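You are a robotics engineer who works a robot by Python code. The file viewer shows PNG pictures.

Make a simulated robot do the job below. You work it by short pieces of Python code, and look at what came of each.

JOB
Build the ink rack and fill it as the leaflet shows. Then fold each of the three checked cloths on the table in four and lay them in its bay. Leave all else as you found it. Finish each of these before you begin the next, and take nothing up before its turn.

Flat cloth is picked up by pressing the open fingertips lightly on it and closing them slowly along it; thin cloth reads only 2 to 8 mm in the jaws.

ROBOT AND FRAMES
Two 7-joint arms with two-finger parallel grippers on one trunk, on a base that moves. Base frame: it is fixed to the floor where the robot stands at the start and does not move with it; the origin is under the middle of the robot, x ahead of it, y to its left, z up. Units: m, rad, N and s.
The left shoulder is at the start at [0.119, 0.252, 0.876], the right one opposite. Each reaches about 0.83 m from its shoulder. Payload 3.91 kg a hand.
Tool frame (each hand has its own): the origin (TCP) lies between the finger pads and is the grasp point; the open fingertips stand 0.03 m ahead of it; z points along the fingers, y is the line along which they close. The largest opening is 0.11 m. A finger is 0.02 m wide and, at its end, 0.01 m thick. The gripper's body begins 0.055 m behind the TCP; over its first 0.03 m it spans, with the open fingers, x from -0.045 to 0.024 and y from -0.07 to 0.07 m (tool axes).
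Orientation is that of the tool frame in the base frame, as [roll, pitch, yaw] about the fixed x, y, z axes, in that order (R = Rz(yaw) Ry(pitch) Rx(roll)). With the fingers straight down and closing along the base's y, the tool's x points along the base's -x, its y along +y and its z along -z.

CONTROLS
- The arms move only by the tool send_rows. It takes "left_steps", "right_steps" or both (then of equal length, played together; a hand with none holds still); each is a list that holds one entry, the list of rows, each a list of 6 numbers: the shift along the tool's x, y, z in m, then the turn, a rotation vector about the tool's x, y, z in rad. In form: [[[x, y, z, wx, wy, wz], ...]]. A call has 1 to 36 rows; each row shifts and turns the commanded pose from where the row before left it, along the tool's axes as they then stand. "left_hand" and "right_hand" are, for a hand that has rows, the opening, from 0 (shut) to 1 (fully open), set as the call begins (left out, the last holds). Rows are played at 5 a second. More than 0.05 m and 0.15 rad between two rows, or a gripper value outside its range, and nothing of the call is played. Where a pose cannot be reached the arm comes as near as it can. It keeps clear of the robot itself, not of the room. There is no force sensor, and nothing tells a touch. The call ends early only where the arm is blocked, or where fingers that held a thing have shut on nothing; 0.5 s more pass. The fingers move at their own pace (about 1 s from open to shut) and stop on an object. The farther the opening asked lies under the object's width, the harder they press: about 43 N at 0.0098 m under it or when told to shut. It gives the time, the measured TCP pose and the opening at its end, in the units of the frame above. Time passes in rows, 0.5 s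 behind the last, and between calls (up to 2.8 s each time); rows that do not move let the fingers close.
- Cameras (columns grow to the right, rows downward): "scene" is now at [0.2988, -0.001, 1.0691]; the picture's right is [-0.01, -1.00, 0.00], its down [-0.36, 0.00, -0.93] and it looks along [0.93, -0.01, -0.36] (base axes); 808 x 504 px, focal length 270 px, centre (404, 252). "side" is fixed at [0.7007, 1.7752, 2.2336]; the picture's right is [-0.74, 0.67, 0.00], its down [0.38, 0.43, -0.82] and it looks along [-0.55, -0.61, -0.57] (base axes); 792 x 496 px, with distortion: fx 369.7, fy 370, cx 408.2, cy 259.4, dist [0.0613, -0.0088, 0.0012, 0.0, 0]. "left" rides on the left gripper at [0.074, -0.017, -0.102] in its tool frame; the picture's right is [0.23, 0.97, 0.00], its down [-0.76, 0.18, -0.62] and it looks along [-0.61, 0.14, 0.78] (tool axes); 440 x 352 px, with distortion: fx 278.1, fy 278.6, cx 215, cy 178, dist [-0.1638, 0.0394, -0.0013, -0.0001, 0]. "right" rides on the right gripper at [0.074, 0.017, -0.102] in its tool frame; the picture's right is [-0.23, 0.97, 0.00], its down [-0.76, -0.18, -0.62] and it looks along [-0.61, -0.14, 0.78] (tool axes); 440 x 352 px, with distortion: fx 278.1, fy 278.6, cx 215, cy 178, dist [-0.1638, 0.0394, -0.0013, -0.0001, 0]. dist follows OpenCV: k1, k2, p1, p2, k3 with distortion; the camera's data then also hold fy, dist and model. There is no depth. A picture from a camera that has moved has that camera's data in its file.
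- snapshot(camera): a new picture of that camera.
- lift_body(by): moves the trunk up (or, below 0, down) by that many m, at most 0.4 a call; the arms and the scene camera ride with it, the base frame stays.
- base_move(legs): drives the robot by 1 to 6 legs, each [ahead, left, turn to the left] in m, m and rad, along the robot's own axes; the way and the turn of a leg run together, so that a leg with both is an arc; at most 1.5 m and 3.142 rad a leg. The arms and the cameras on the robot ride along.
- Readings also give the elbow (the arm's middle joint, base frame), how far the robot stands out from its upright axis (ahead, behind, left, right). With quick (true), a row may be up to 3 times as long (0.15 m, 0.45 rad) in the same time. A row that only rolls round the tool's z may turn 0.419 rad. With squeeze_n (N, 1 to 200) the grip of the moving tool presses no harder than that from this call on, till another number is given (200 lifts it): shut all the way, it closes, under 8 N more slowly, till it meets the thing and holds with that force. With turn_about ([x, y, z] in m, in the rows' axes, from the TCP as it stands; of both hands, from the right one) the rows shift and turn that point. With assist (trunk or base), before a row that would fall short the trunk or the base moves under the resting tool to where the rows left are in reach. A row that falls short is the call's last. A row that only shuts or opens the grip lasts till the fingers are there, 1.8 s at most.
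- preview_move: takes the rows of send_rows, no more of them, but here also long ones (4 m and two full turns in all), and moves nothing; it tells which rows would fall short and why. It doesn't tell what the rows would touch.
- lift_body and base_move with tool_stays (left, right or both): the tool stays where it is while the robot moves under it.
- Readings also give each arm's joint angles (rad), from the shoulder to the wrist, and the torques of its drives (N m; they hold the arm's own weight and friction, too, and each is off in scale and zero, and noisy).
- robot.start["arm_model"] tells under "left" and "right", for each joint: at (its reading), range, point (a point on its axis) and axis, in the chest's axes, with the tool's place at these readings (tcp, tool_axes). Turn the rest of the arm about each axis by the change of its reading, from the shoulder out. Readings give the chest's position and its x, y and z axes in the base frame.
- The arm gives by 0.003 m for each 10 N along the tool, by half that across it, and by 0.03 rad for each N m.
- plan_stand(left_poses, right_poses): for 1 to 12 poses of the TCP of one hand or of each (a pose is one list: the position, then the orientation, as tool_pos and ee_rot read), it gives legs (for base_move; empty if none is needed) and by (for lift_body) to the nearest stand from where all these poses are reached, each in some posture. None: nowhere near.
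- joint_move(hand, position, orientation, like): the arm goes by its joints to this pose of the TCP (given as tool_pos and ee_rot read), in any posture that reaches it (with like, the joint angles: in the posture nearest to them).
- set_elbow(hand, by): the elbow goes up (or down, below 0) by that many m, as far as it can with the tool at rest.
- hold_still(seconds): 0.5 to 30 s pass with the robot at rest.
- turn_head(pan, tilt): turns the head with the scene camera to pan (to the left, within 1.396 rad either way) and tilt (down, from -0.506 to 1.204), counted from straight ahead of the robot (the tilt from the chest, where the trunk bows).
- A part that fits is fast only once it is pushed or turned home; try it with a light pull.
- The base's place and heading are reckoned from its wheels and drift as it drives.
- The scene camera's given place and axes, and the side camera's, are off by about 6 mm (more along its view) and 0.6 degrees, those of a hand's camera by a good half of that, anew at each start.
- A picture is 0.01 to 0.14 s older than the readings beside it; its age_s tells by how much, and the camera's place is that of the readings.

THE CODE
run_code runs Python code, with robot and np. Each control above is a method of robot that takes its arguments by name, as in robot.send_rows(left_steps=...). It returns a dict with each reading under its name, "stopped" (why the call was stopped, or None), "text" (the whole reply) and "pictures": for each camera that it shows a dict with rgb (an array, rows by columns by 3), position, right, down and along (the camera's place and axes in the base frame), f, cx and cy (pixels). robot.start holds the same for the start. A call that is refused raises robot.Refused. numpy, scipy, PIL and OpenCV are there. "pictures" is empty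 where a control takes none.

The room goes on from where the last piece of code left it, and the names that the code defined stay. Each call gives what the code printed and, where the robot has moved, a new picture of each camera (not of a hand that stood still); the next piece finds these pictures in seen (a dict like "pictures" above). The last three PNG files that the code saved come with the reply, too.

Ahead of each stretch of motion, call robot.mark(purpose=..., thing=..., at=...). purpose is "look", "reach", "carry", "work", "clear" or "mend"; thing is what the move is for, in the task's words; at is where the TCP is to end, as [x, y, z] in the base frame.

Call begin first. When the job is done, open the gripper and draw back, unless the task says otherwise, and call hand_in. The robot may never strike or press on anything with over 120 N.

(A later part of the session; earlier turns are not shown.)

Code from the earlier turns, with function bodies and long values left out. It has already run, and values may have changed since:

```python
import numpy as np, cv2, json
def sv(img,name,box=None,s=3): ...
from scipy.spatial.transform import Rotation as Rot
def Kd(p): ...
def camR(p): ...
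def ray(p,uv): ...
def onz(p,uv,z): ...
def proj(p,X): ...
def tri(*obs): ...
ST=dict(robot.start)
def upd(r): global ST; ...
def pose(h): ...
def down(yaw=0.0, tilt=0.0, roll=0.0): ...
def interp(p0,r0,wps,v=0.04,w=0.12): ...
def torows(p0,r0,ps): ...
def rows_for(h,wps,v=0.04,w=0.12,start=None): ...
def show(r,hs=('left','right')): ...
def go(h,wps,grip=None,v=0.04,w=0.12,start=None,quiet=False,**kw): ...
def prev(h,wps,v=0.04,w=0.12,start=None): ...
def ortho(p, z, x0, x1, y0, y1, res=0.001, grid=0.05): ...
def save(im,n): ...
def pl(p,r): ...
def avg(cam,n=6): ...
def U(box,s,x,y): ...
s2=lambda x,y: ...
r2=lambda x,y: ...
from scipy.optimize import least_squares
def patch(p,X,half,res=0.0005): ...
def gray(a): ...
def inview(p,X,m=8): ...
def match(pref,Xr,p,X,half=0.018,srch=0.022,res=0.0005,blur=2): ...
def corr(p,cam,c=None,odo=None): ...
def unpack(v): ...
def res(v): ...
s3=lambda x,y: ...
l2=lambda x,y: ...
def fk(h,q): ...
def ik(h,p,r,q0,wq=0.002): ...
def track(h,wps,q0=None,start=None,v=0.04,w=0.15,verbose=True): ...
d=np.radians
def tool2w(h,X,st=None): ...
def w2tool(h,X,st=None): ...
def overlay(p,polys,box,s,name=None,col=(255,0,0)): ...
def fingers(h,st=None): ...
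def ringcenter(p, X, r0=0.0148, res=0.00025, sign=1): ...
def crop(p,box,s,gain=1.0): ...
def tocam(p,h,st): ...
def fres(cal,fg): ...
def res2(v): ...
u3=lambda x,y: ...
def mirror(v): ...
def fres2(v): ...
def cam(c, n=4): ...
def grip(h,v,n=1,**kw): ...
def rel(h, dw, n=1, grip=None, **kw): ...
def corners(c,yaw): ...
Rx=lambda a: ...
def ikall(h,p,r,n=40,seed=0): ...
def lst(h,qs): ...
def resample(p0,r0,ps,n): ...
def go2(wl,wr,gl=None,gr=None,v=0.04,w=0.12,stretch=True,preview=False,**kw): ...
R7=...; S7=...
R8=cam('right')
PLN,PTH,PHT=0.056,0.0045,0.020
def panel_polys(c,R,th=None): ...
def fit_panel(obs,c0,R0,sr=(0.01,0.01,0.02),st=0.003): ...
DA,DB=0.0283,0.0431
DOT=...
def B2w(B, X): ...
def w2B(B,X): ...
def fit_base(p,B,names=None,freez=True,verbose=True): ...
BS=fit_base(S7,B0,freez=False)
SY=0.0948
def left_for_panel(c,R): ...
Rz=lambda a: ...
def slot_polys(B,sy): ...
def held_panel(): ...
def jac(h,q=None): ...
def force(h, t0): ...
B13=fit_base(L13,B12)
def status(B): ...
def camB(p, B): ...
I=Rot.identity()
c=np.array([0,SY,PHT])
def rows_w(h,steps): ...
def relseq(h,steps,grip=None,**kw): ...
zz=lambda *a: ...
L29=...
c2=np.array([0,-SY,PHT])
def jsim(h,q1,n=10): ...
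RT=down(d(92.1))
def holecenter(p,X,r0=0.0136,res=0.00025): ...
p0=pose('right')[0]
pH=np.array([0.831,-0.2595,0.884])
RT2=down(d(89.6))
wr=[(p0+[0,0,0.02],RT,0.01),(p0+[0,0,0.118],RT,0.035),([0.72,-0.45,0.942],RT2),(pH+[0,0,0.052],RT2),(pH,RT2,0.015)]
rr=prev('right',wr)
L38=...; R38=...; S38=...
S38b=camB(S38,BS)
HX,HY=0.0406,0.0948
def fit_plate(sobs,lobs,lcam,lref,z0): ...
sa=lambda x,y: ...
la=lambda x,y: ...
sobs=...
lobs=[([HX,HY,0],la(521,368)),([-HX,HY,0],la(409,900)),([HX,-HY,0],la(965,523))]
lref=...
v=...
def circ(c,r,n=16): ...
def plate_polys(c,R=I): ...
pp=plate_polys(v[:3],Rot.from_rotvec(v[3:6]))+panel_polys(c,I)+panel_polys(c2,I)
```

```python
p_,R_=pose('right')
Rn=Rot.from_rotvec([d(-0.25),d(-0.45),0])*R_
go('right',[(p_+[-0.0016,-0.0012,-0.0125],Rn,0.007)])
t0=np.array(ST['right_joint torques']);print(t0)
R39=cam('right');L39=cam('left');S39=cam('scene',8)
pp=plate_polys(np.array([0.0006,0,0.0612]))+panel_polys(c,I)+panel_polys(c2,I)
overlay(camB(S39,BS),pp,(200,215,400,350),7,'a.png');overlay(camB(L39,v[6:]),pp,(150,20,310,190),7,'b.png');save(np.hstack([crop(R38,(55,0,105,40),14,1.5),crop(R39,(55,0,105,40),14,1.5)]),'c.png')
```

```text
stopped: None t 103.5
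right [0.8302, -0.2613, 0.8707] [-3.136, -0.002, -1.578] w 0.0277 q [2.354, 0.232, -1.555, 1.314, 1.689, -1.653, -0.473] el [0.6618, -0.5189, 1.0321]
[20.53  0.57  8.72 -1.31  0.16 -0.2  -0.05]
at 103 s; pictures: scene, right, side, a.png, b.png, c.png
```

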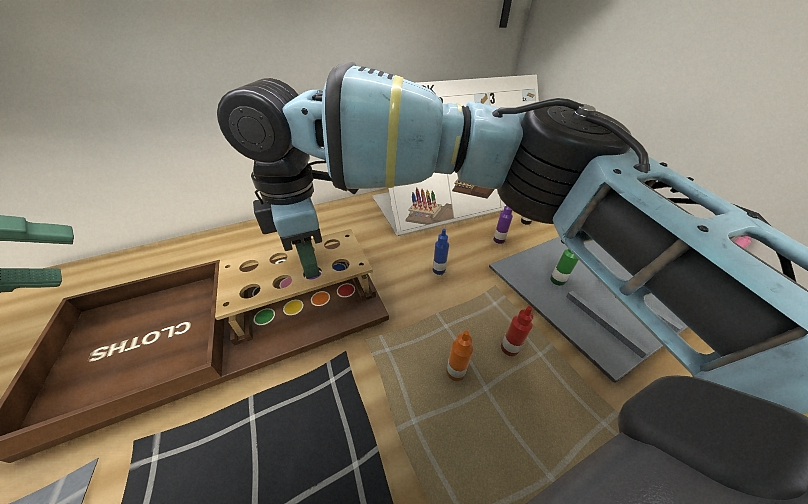

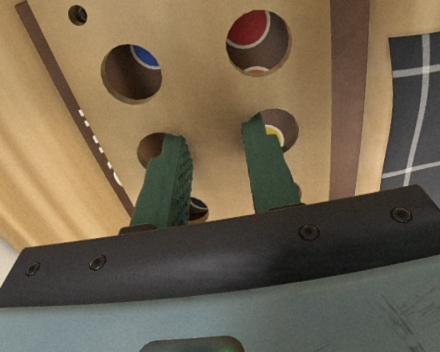

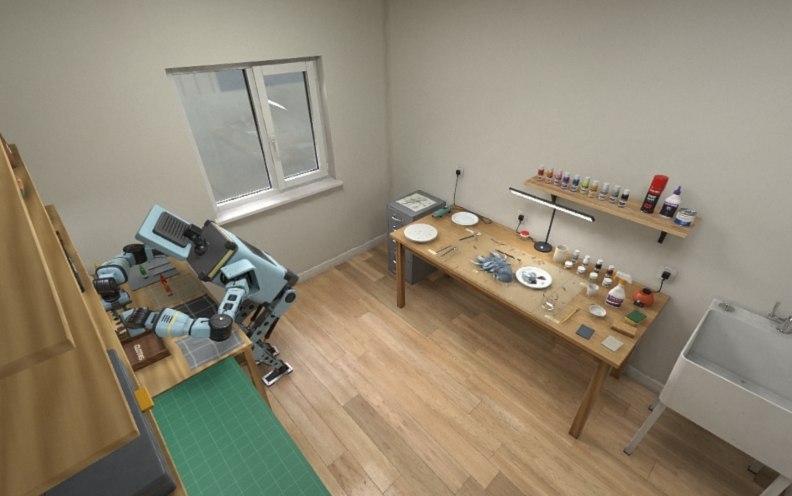

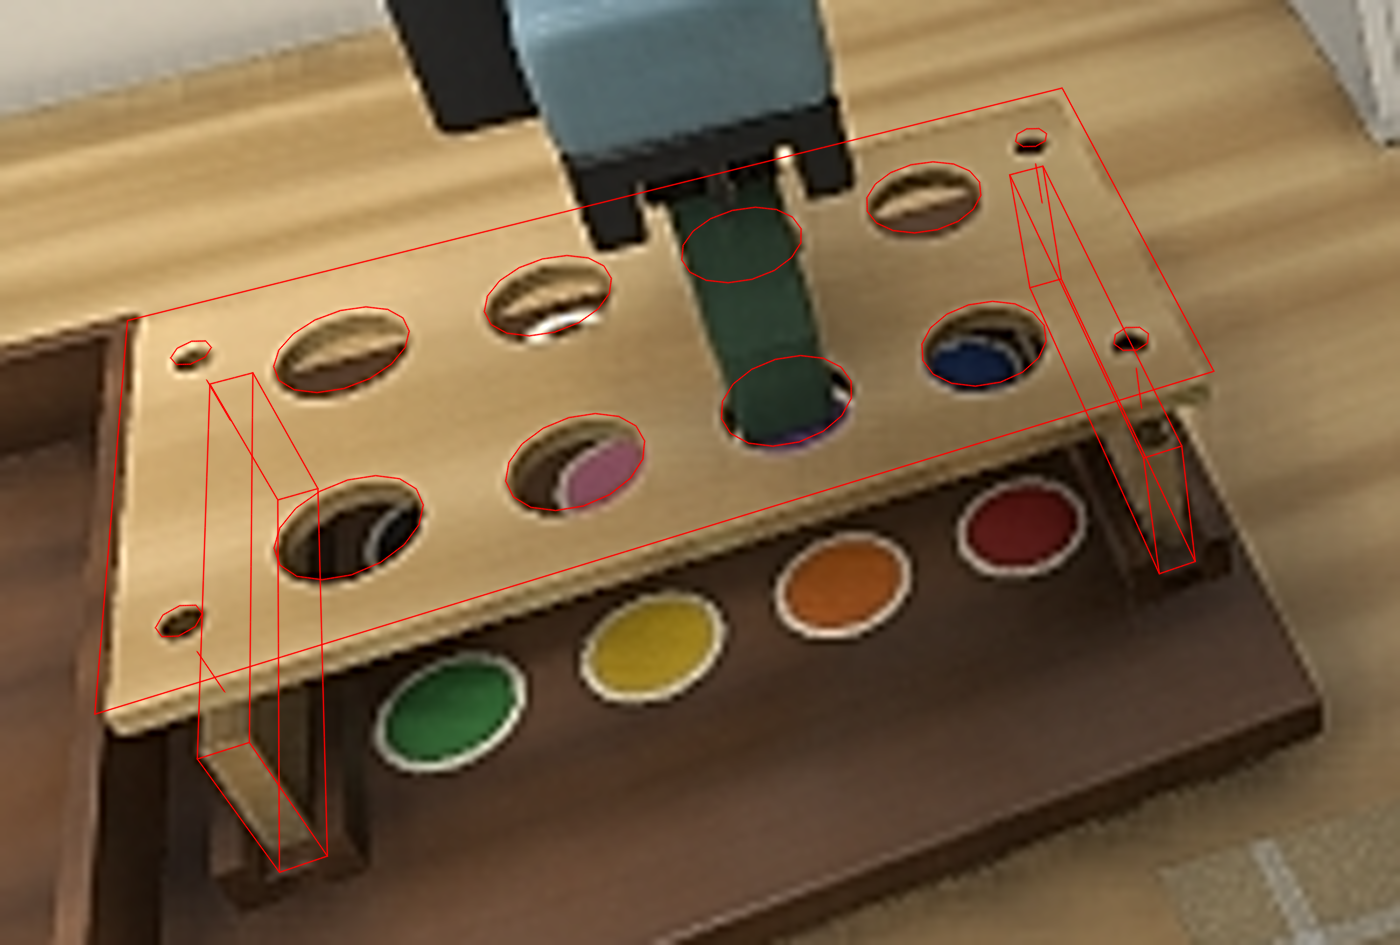

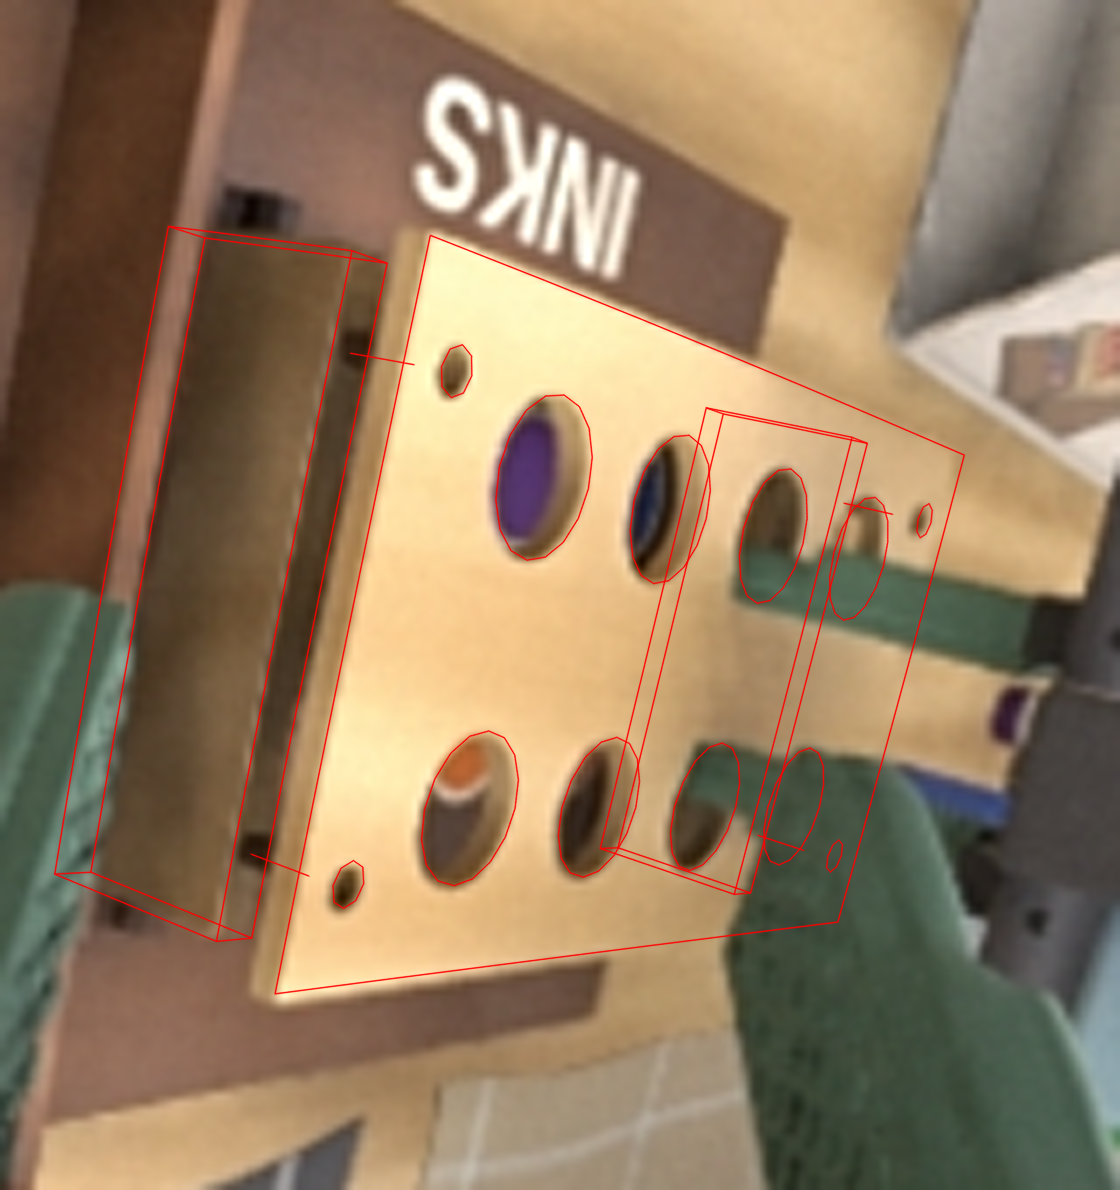

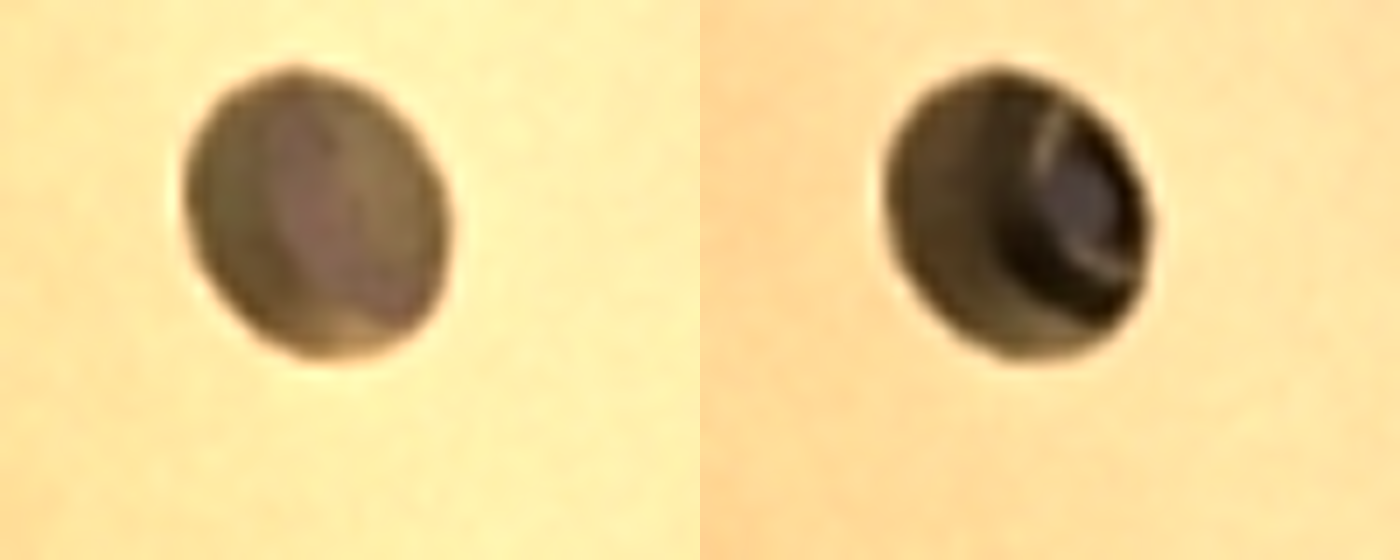

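```python
robot.mark(purpose='work',thing='top plate',at=list(pose('right')[0]-[0,0,0.014]))
relseq('right',[[0.0008,0,-0.001]]+zz(-.003,-.003,-.003))
print(force('right',t0).round(1));R40=cam('right')
if force('right',t0)[2]>-8:
    relseq('right',zz(-.003,-.003));print(force('right',t0).round(1))
R41=cam('right');L41=cam('left');S41=cam('scene',8)
pp=plate_polys(np.array([0.0006,0,0.046]))+panel_polys(c,I)+panel_polys(c2,I)
overlay(camB(S41,BS),pp,(200,215,400,350),7,'a.png');overlay(camB(L41,v[6:]),pp,(150,20,310,190),7,'b.png');save(np.hstack([crop(R40,(55,0,105,40),14,1.5),crop(R41,(55,0,105,40),14,1.5)]),'c.png')
```

```text
stopped: None t 104.5
right [0.8312, -0.261, 0.8614] [-3.138, -0.002, -1.578] w 0.0277 q [2.339, 0.232, -1.56, 1.312, 1.677, -1.642, -0.475] el [0.6621, -0.518, 1.0261]
tq [19.84, 0.43, 8.36, -0.66, 0.0, -0.02, 0.07]
[-1.6  0.2 -1.9  0.1 -0.5 -0.1]
stopped: None t 105.2
right [0.8314, -0.2608, 0.8568] [-3.133, -0.004, -1.578] w 0.0277 q [2.332, 0.234, -1.564, 1.319, 1.667, -1.634, -0.471] el [0.6631, -0.519, 1.024]
tq [18.55, 0.38, 7.67, -0.96, 0.24, -0.15, -0.12]
[-0.5 -0.  -3.8  0.1 -0.1  0.1]
at 105 s; pictures: scene, right, side, a.png, b.png, c.png
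```

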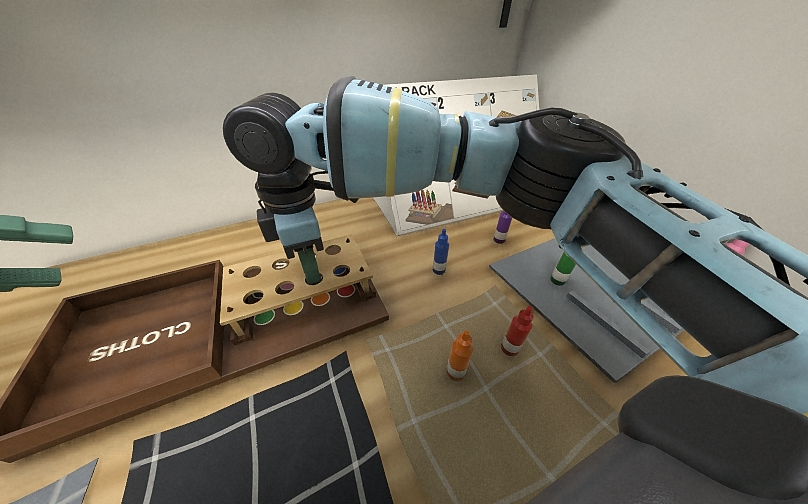

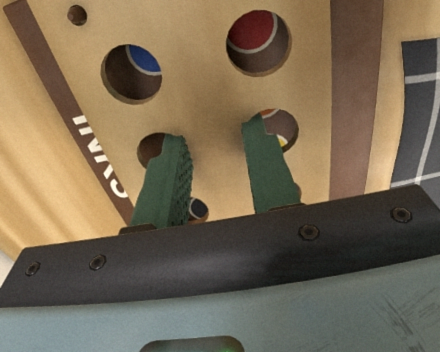

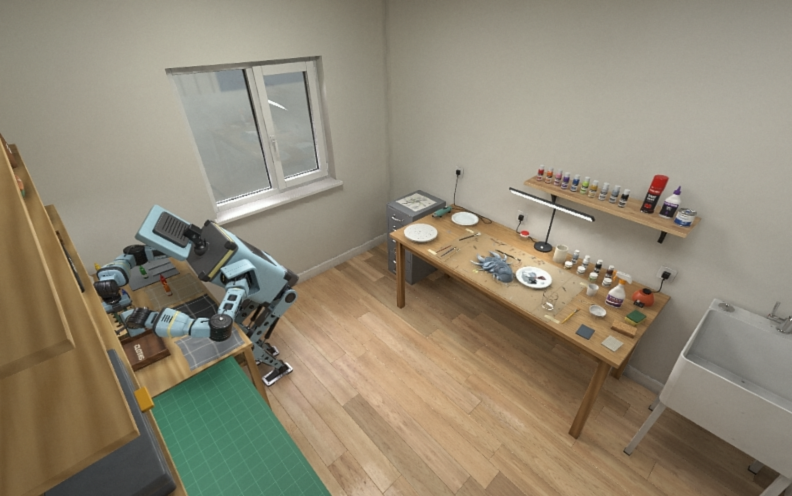

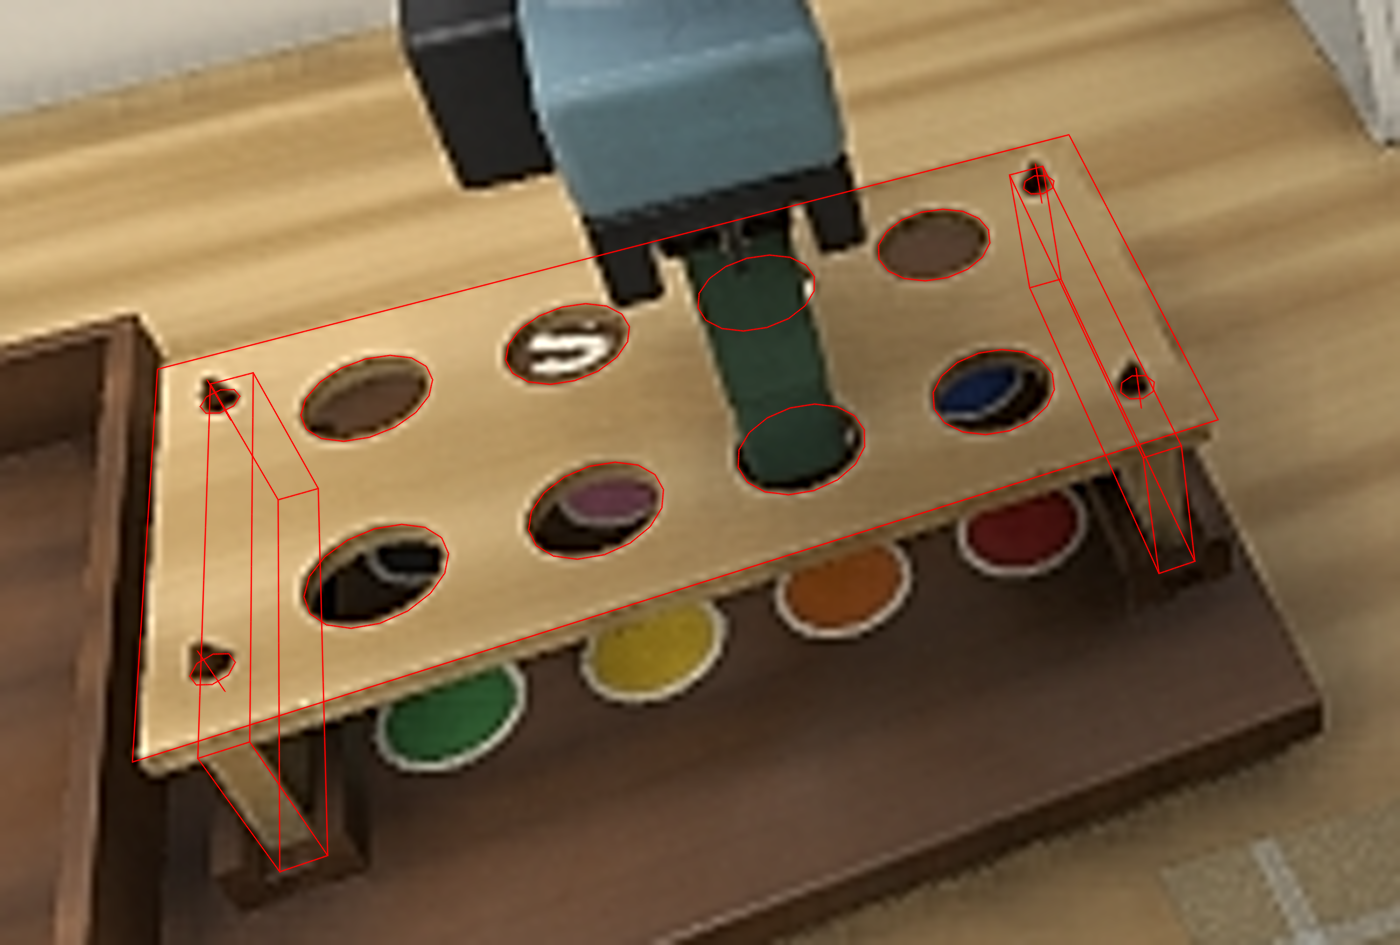

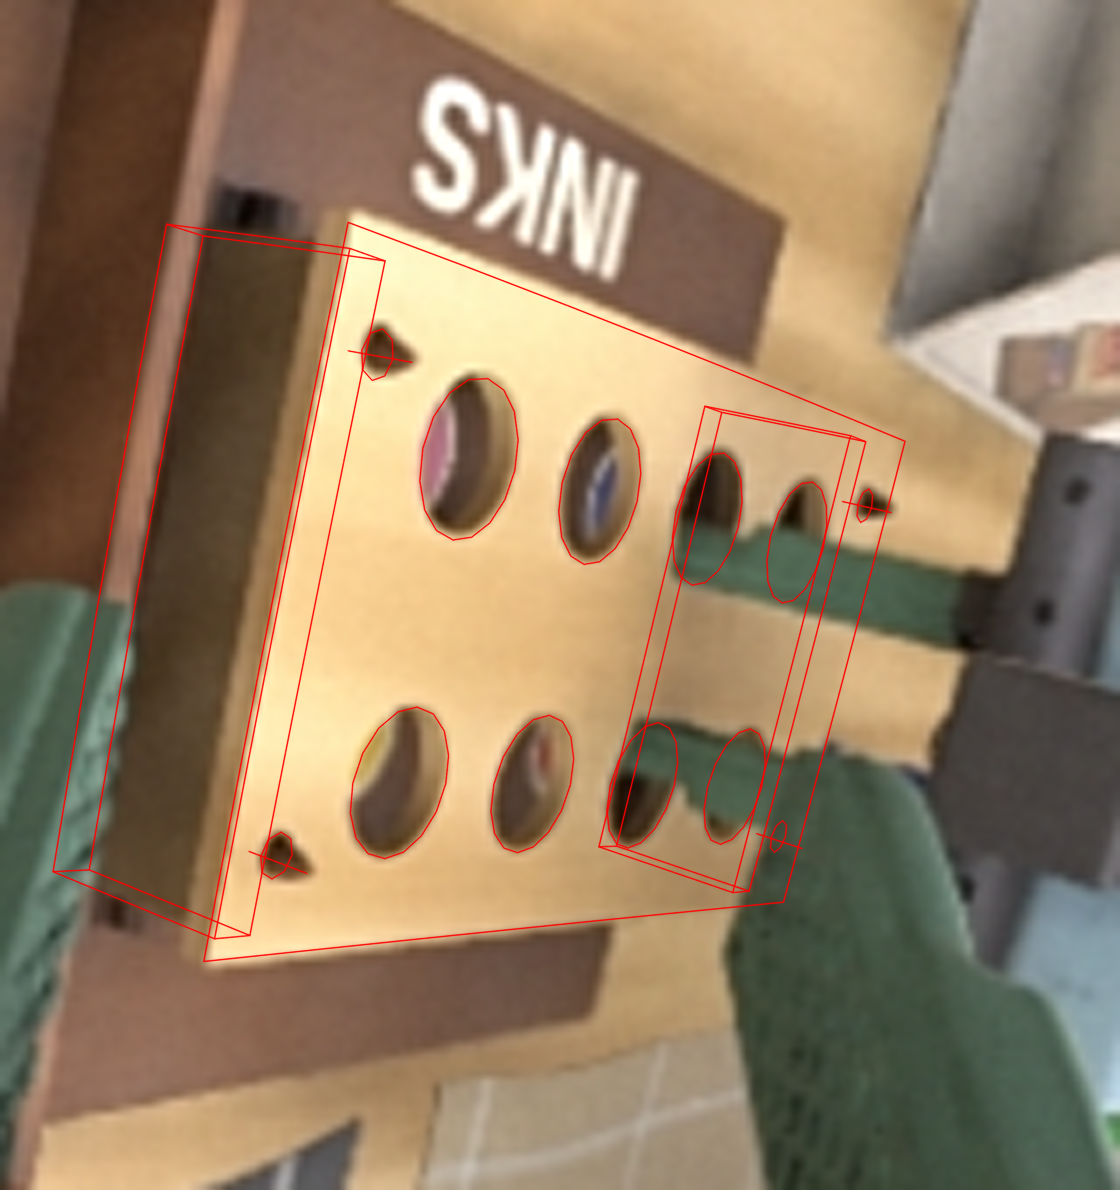

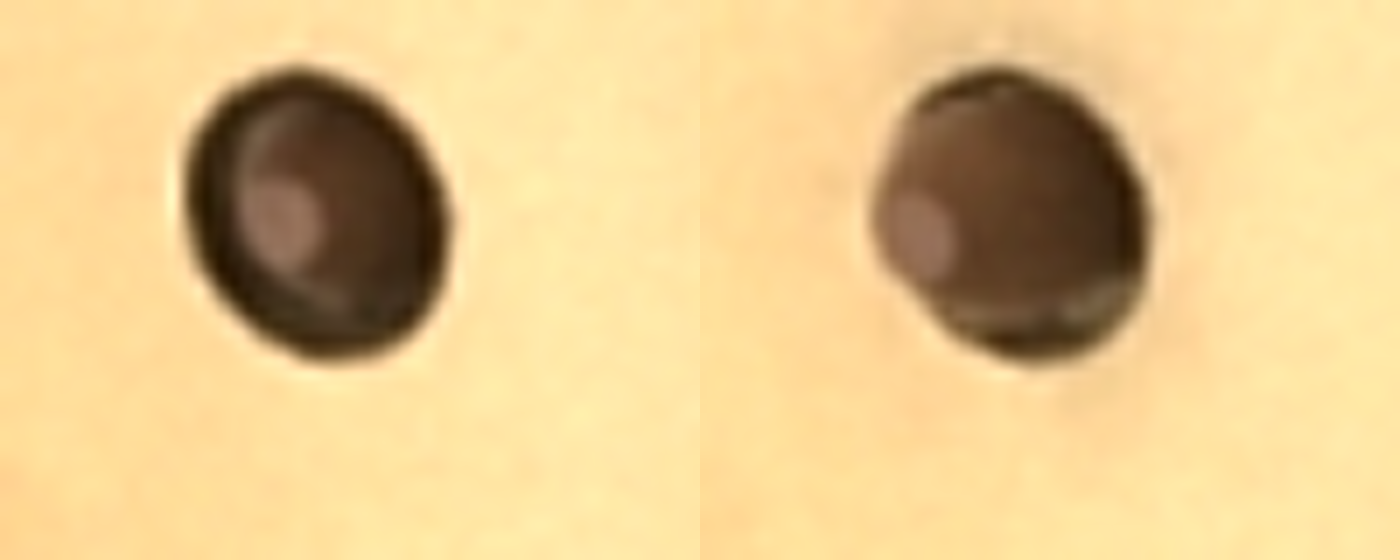

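```python
relseq('right',zz(-.004,-.004,-.004));print(force('right',t0).round(1));R42=cam('right');L42=cam('left');zc=ST['right_tool_pos'][2]
relseq('right',zz(.006,.006,.0045));print(force('right',t0).round(1))
R43=cam('right');L43=cam('left')
save(np.hstack([crop(R42,(55,0,175,110),6,1.3),crop(R43,(55,0,175,110),6,1.3)]),'a.png')
save(np.hstack([crop(L42,(160,30,290,170),6),crop(L43,(160,30,290,170),6)]),'b.png')
```

```text
stopped: None t 106.3
right [0.8312, -0.2608, 0.854] [-3.134, 0.002, -1.578] w 0.028 q [2.321, 0.234, -1.56, 1.316, 1.662, -1.63, -0.473] el [0.6629, -0.519, 1.0209]
tq [10.44, -0.81, 2.21, -0.01, -0.02, 0.36, 0.03]
[ -0.7   2.1 -21.6   0.   -0.6  -0.1]
stopped: None t 107.3
right [0.8312, -0.261, 0.8603] [-3.134, 0.002, -1.58] w 0.0277 q [2.33, 0.236, -1.55, 1.318, 1.665, -1.644, -0.471] el [0.6631, -0.519, 1.0238]
tq [20.11, -0.08, 8.41, -1.2, 0.12, -0.11, 0.0]
[ 0.2  1.3 -1.1 -0.2 -0.  -0.1]
at 107 s; pictures: scene, right, side, a.png, b.png
```

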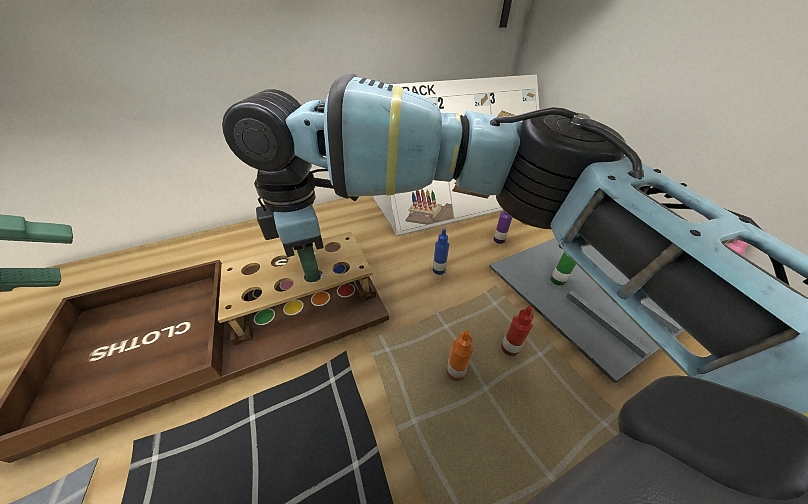

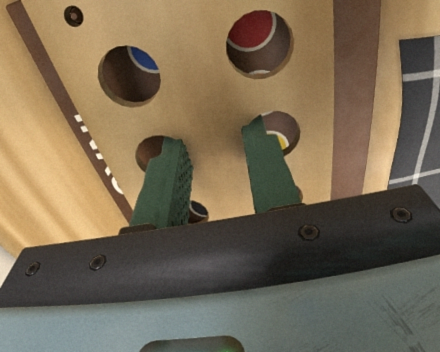

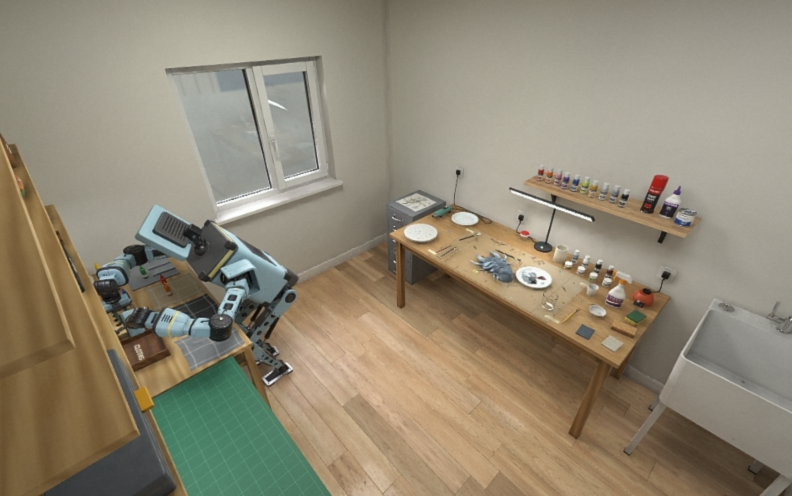

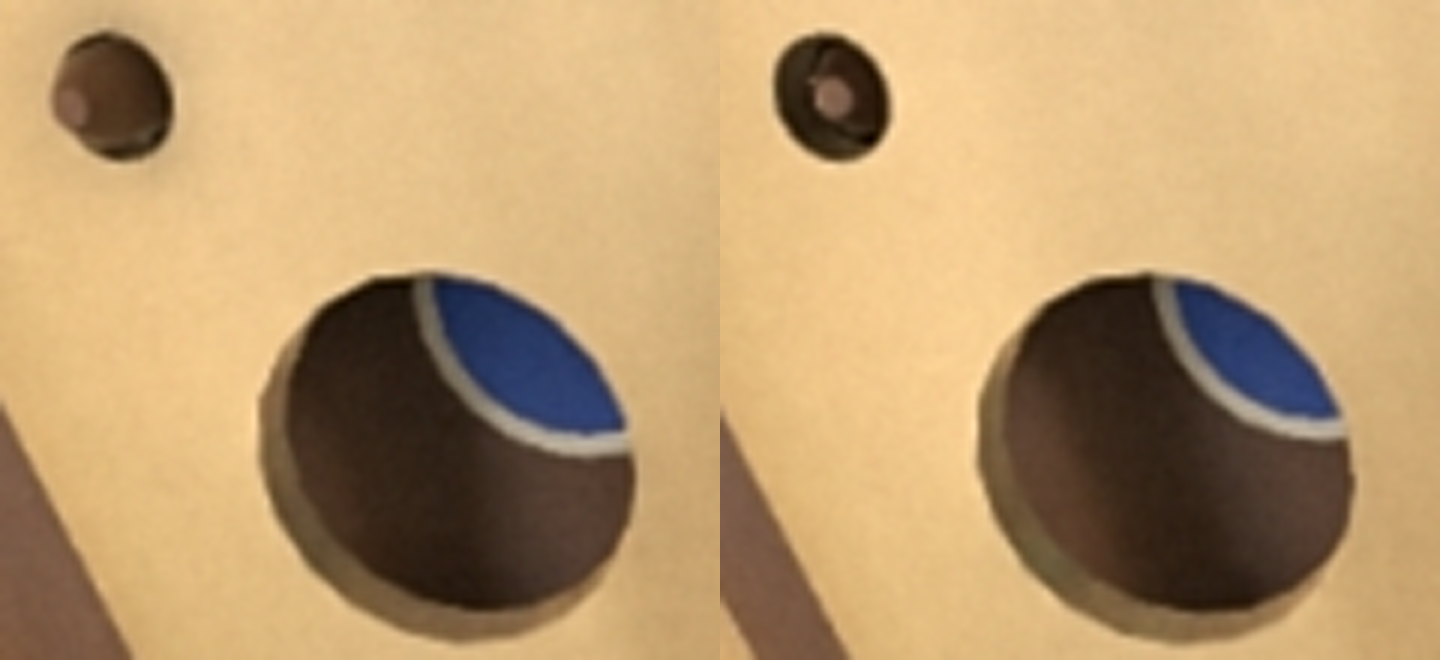

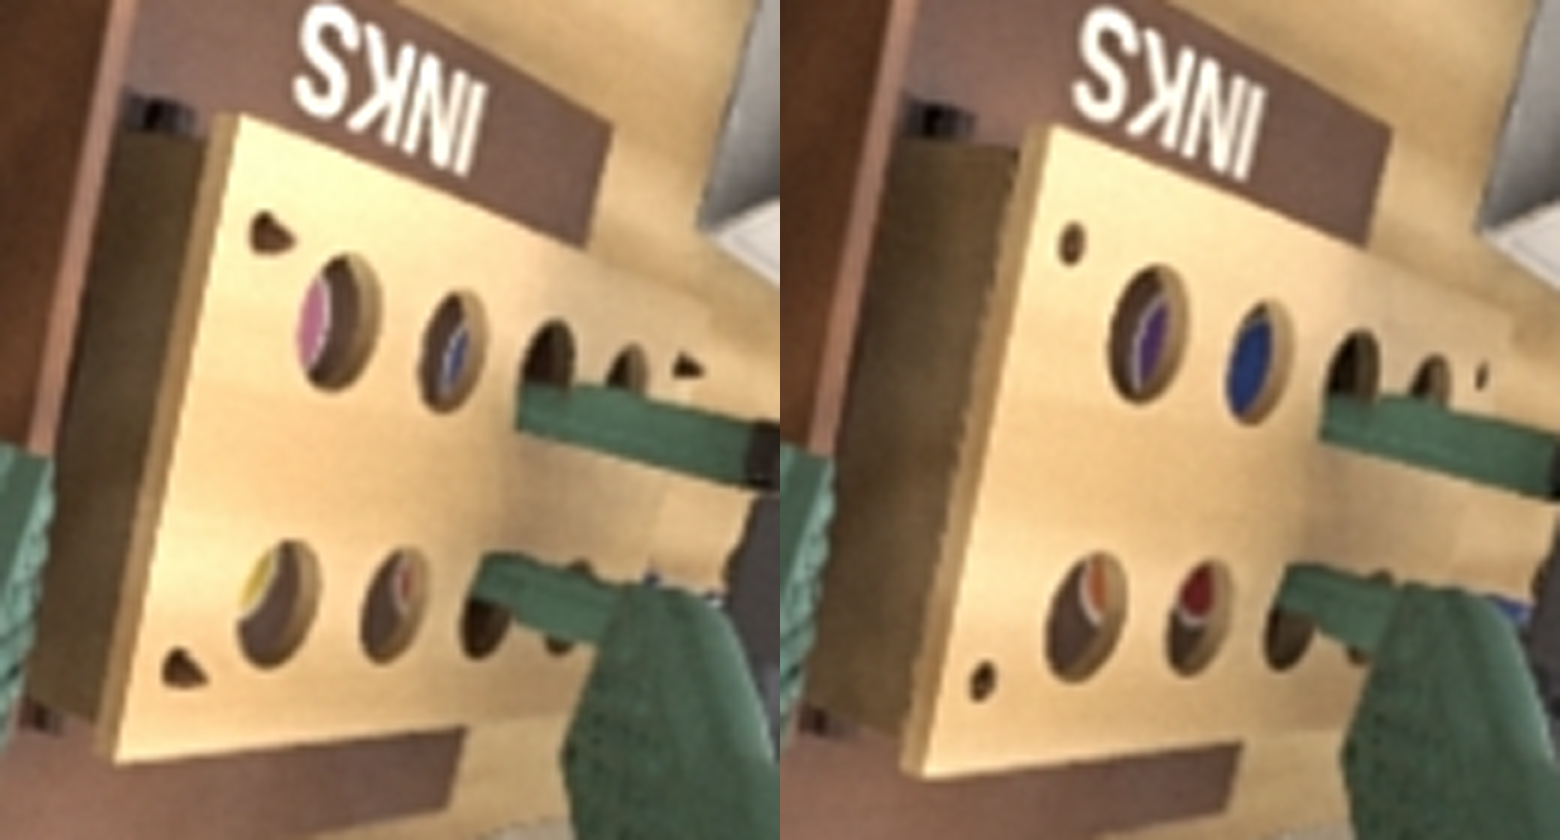

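```python
relseq('right',zz(.005,0,-.004,-.004,-.004,-.004,-.004,-.004,0),grip=0,squeeze_n=200);print(force('right',t0).round(1))
zc=ST['right_tool_pos'][2];cmd=0.8603+0.005-0.024
relseq('right',zz(*([(zc-cmd)/2]*2)))
robot.mark(purpose='clear',thing='top plate',at=list(pose('right')[0]+[0,0,0.09]))
grip('right',0.044/0.11)
relseq('right',zz(.012,.018,.03,.03))
R44=cam('right');L44=cam('left');S44=cam('scene',8)
overlay(camB(S44,BS),pp,(200,215,400,350),7,'a.png');sv(R44['rgb'],'b.png',(60,0,380,240),4)
```

```text
stopped: None t 109.2
right [0.8317, -0.261, 0.8534] [-3.13, 0.004, -1.58] w 0.0274 q [2.313, 0.236, -1.546, 1.321, 1.646, -1.634, -0.469] el [0.6629, -0.5201, 1.0181]
tq [8.93, -0.58, 1.35, 0.47, 0.28, 0.22, 0.07]
[ -3.    1.  -24.2   0.2  -0.7  -0.1]
stopped: None t 109.9
right [0.8318, -0.261, 0.8536] [-3.13, 0.004, -1.578] w 0.0274 q [2.323, 0.237, -1.567, 1.326, 1.662, -1.62, -0.468] el [0.662, -0.52, 1.0231]
tq [18.56, 0.44, 7.44, -0.4, -0.03, 0.01, 0.01]
stopped: None t 110.5
right [0.8316, -0.2611, 0.8525] [-3.133, -0.005, -1.58] w 0.0434 q [2.323, 0.234, -1.569, 1.319, 1.662, -1.625, -0.469] el [0.6629, -0.519, 1.0229]
stopped: None t 111.8
right [0.8314, -0.2613, 0.9423] [-3.135, -0.005, -1.58] w 0.0434 q [2.466, 0.195, -1.503, 1.216, 1.758, -1.766, -0.51] el [0.6561, -0.507, 1.0671]
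tq [20.19, 0.44, 8.05, -1.54, 0.09, -0.16, 0.01]
at 112 s; pictures: scene, right, side, a.png, b.png
```

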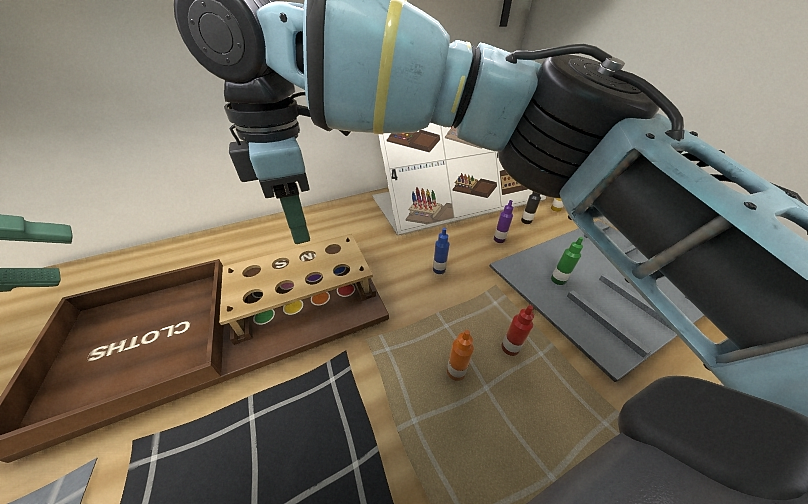

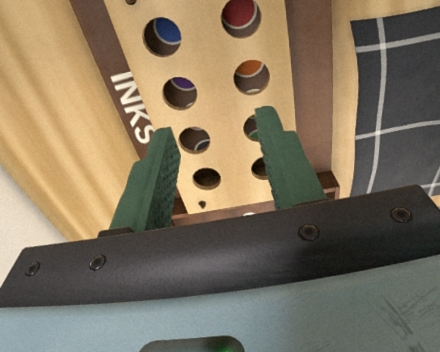

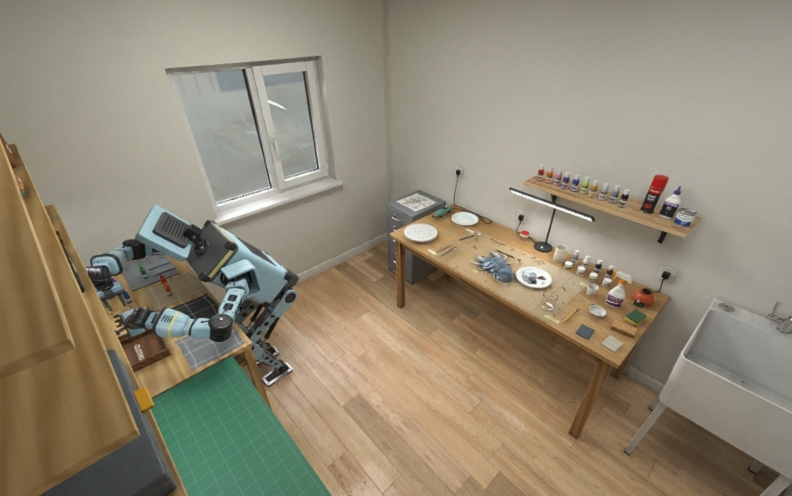

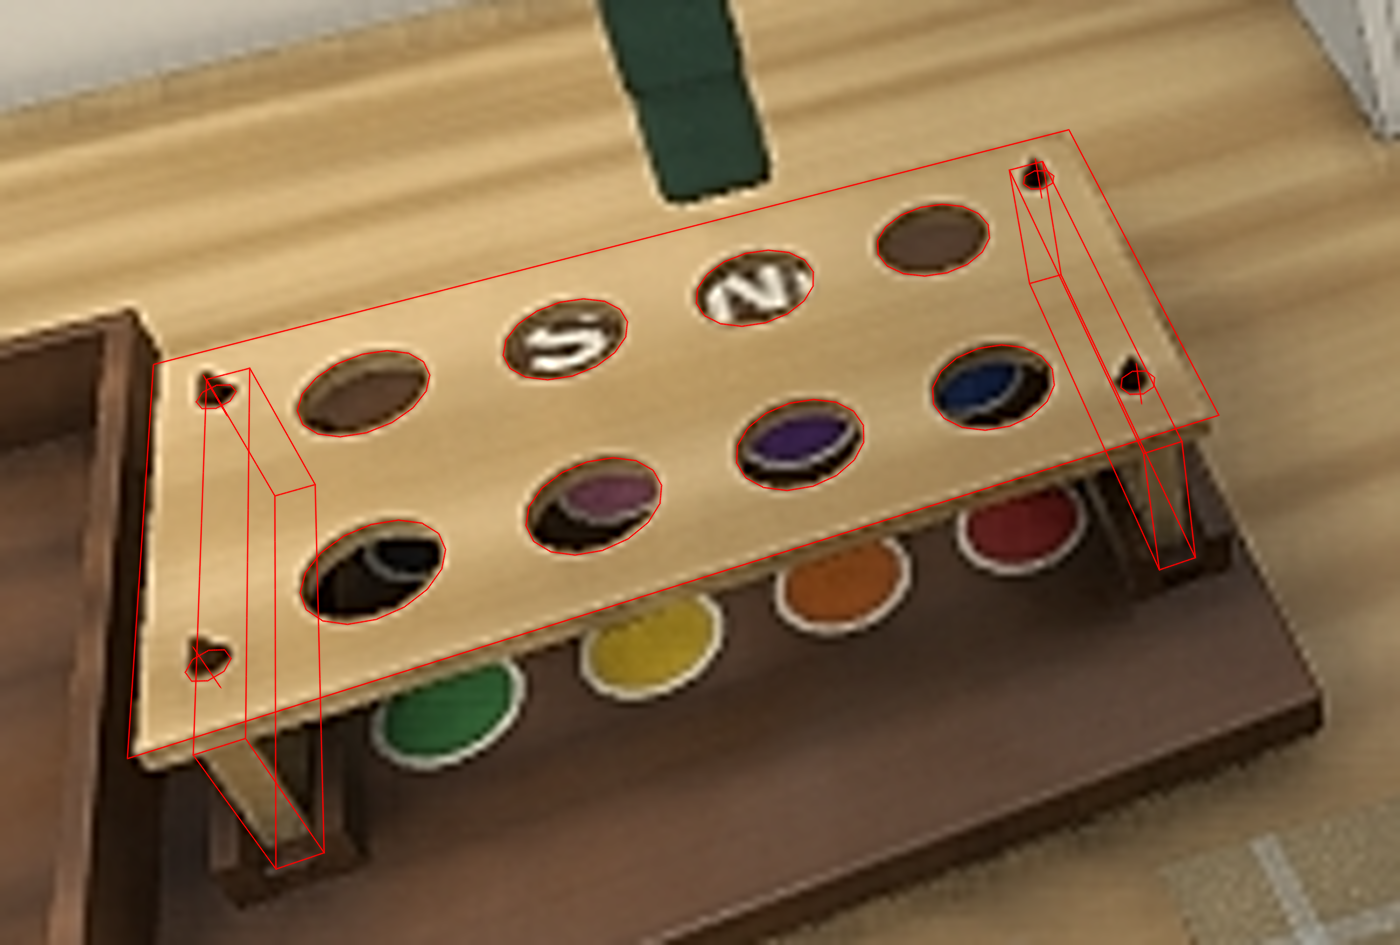

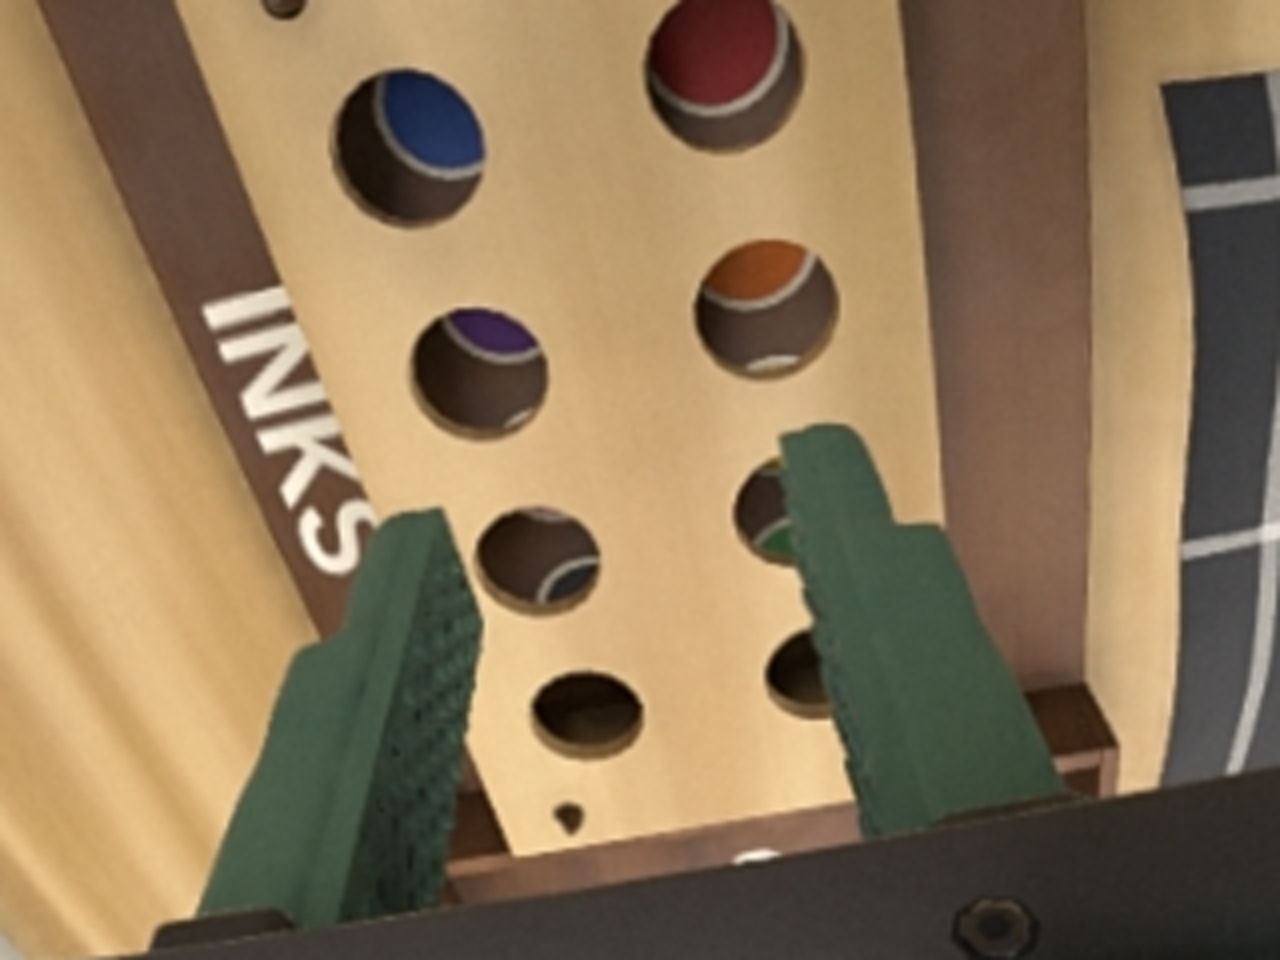

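```python
S35=S7
sv(S7['rgb'],'a.png',(420,160,600,390),6)
save(np.hstack([crop(R7,(40,20,160,120),7),crop(R8,(0,60,120,220),7)[:700]]),'b.png')
sv(L29['rgb'],'c.png',(330,160,440,270),8)
```

```text
at 112 s; pictures: a.png, b.png, c.png
```

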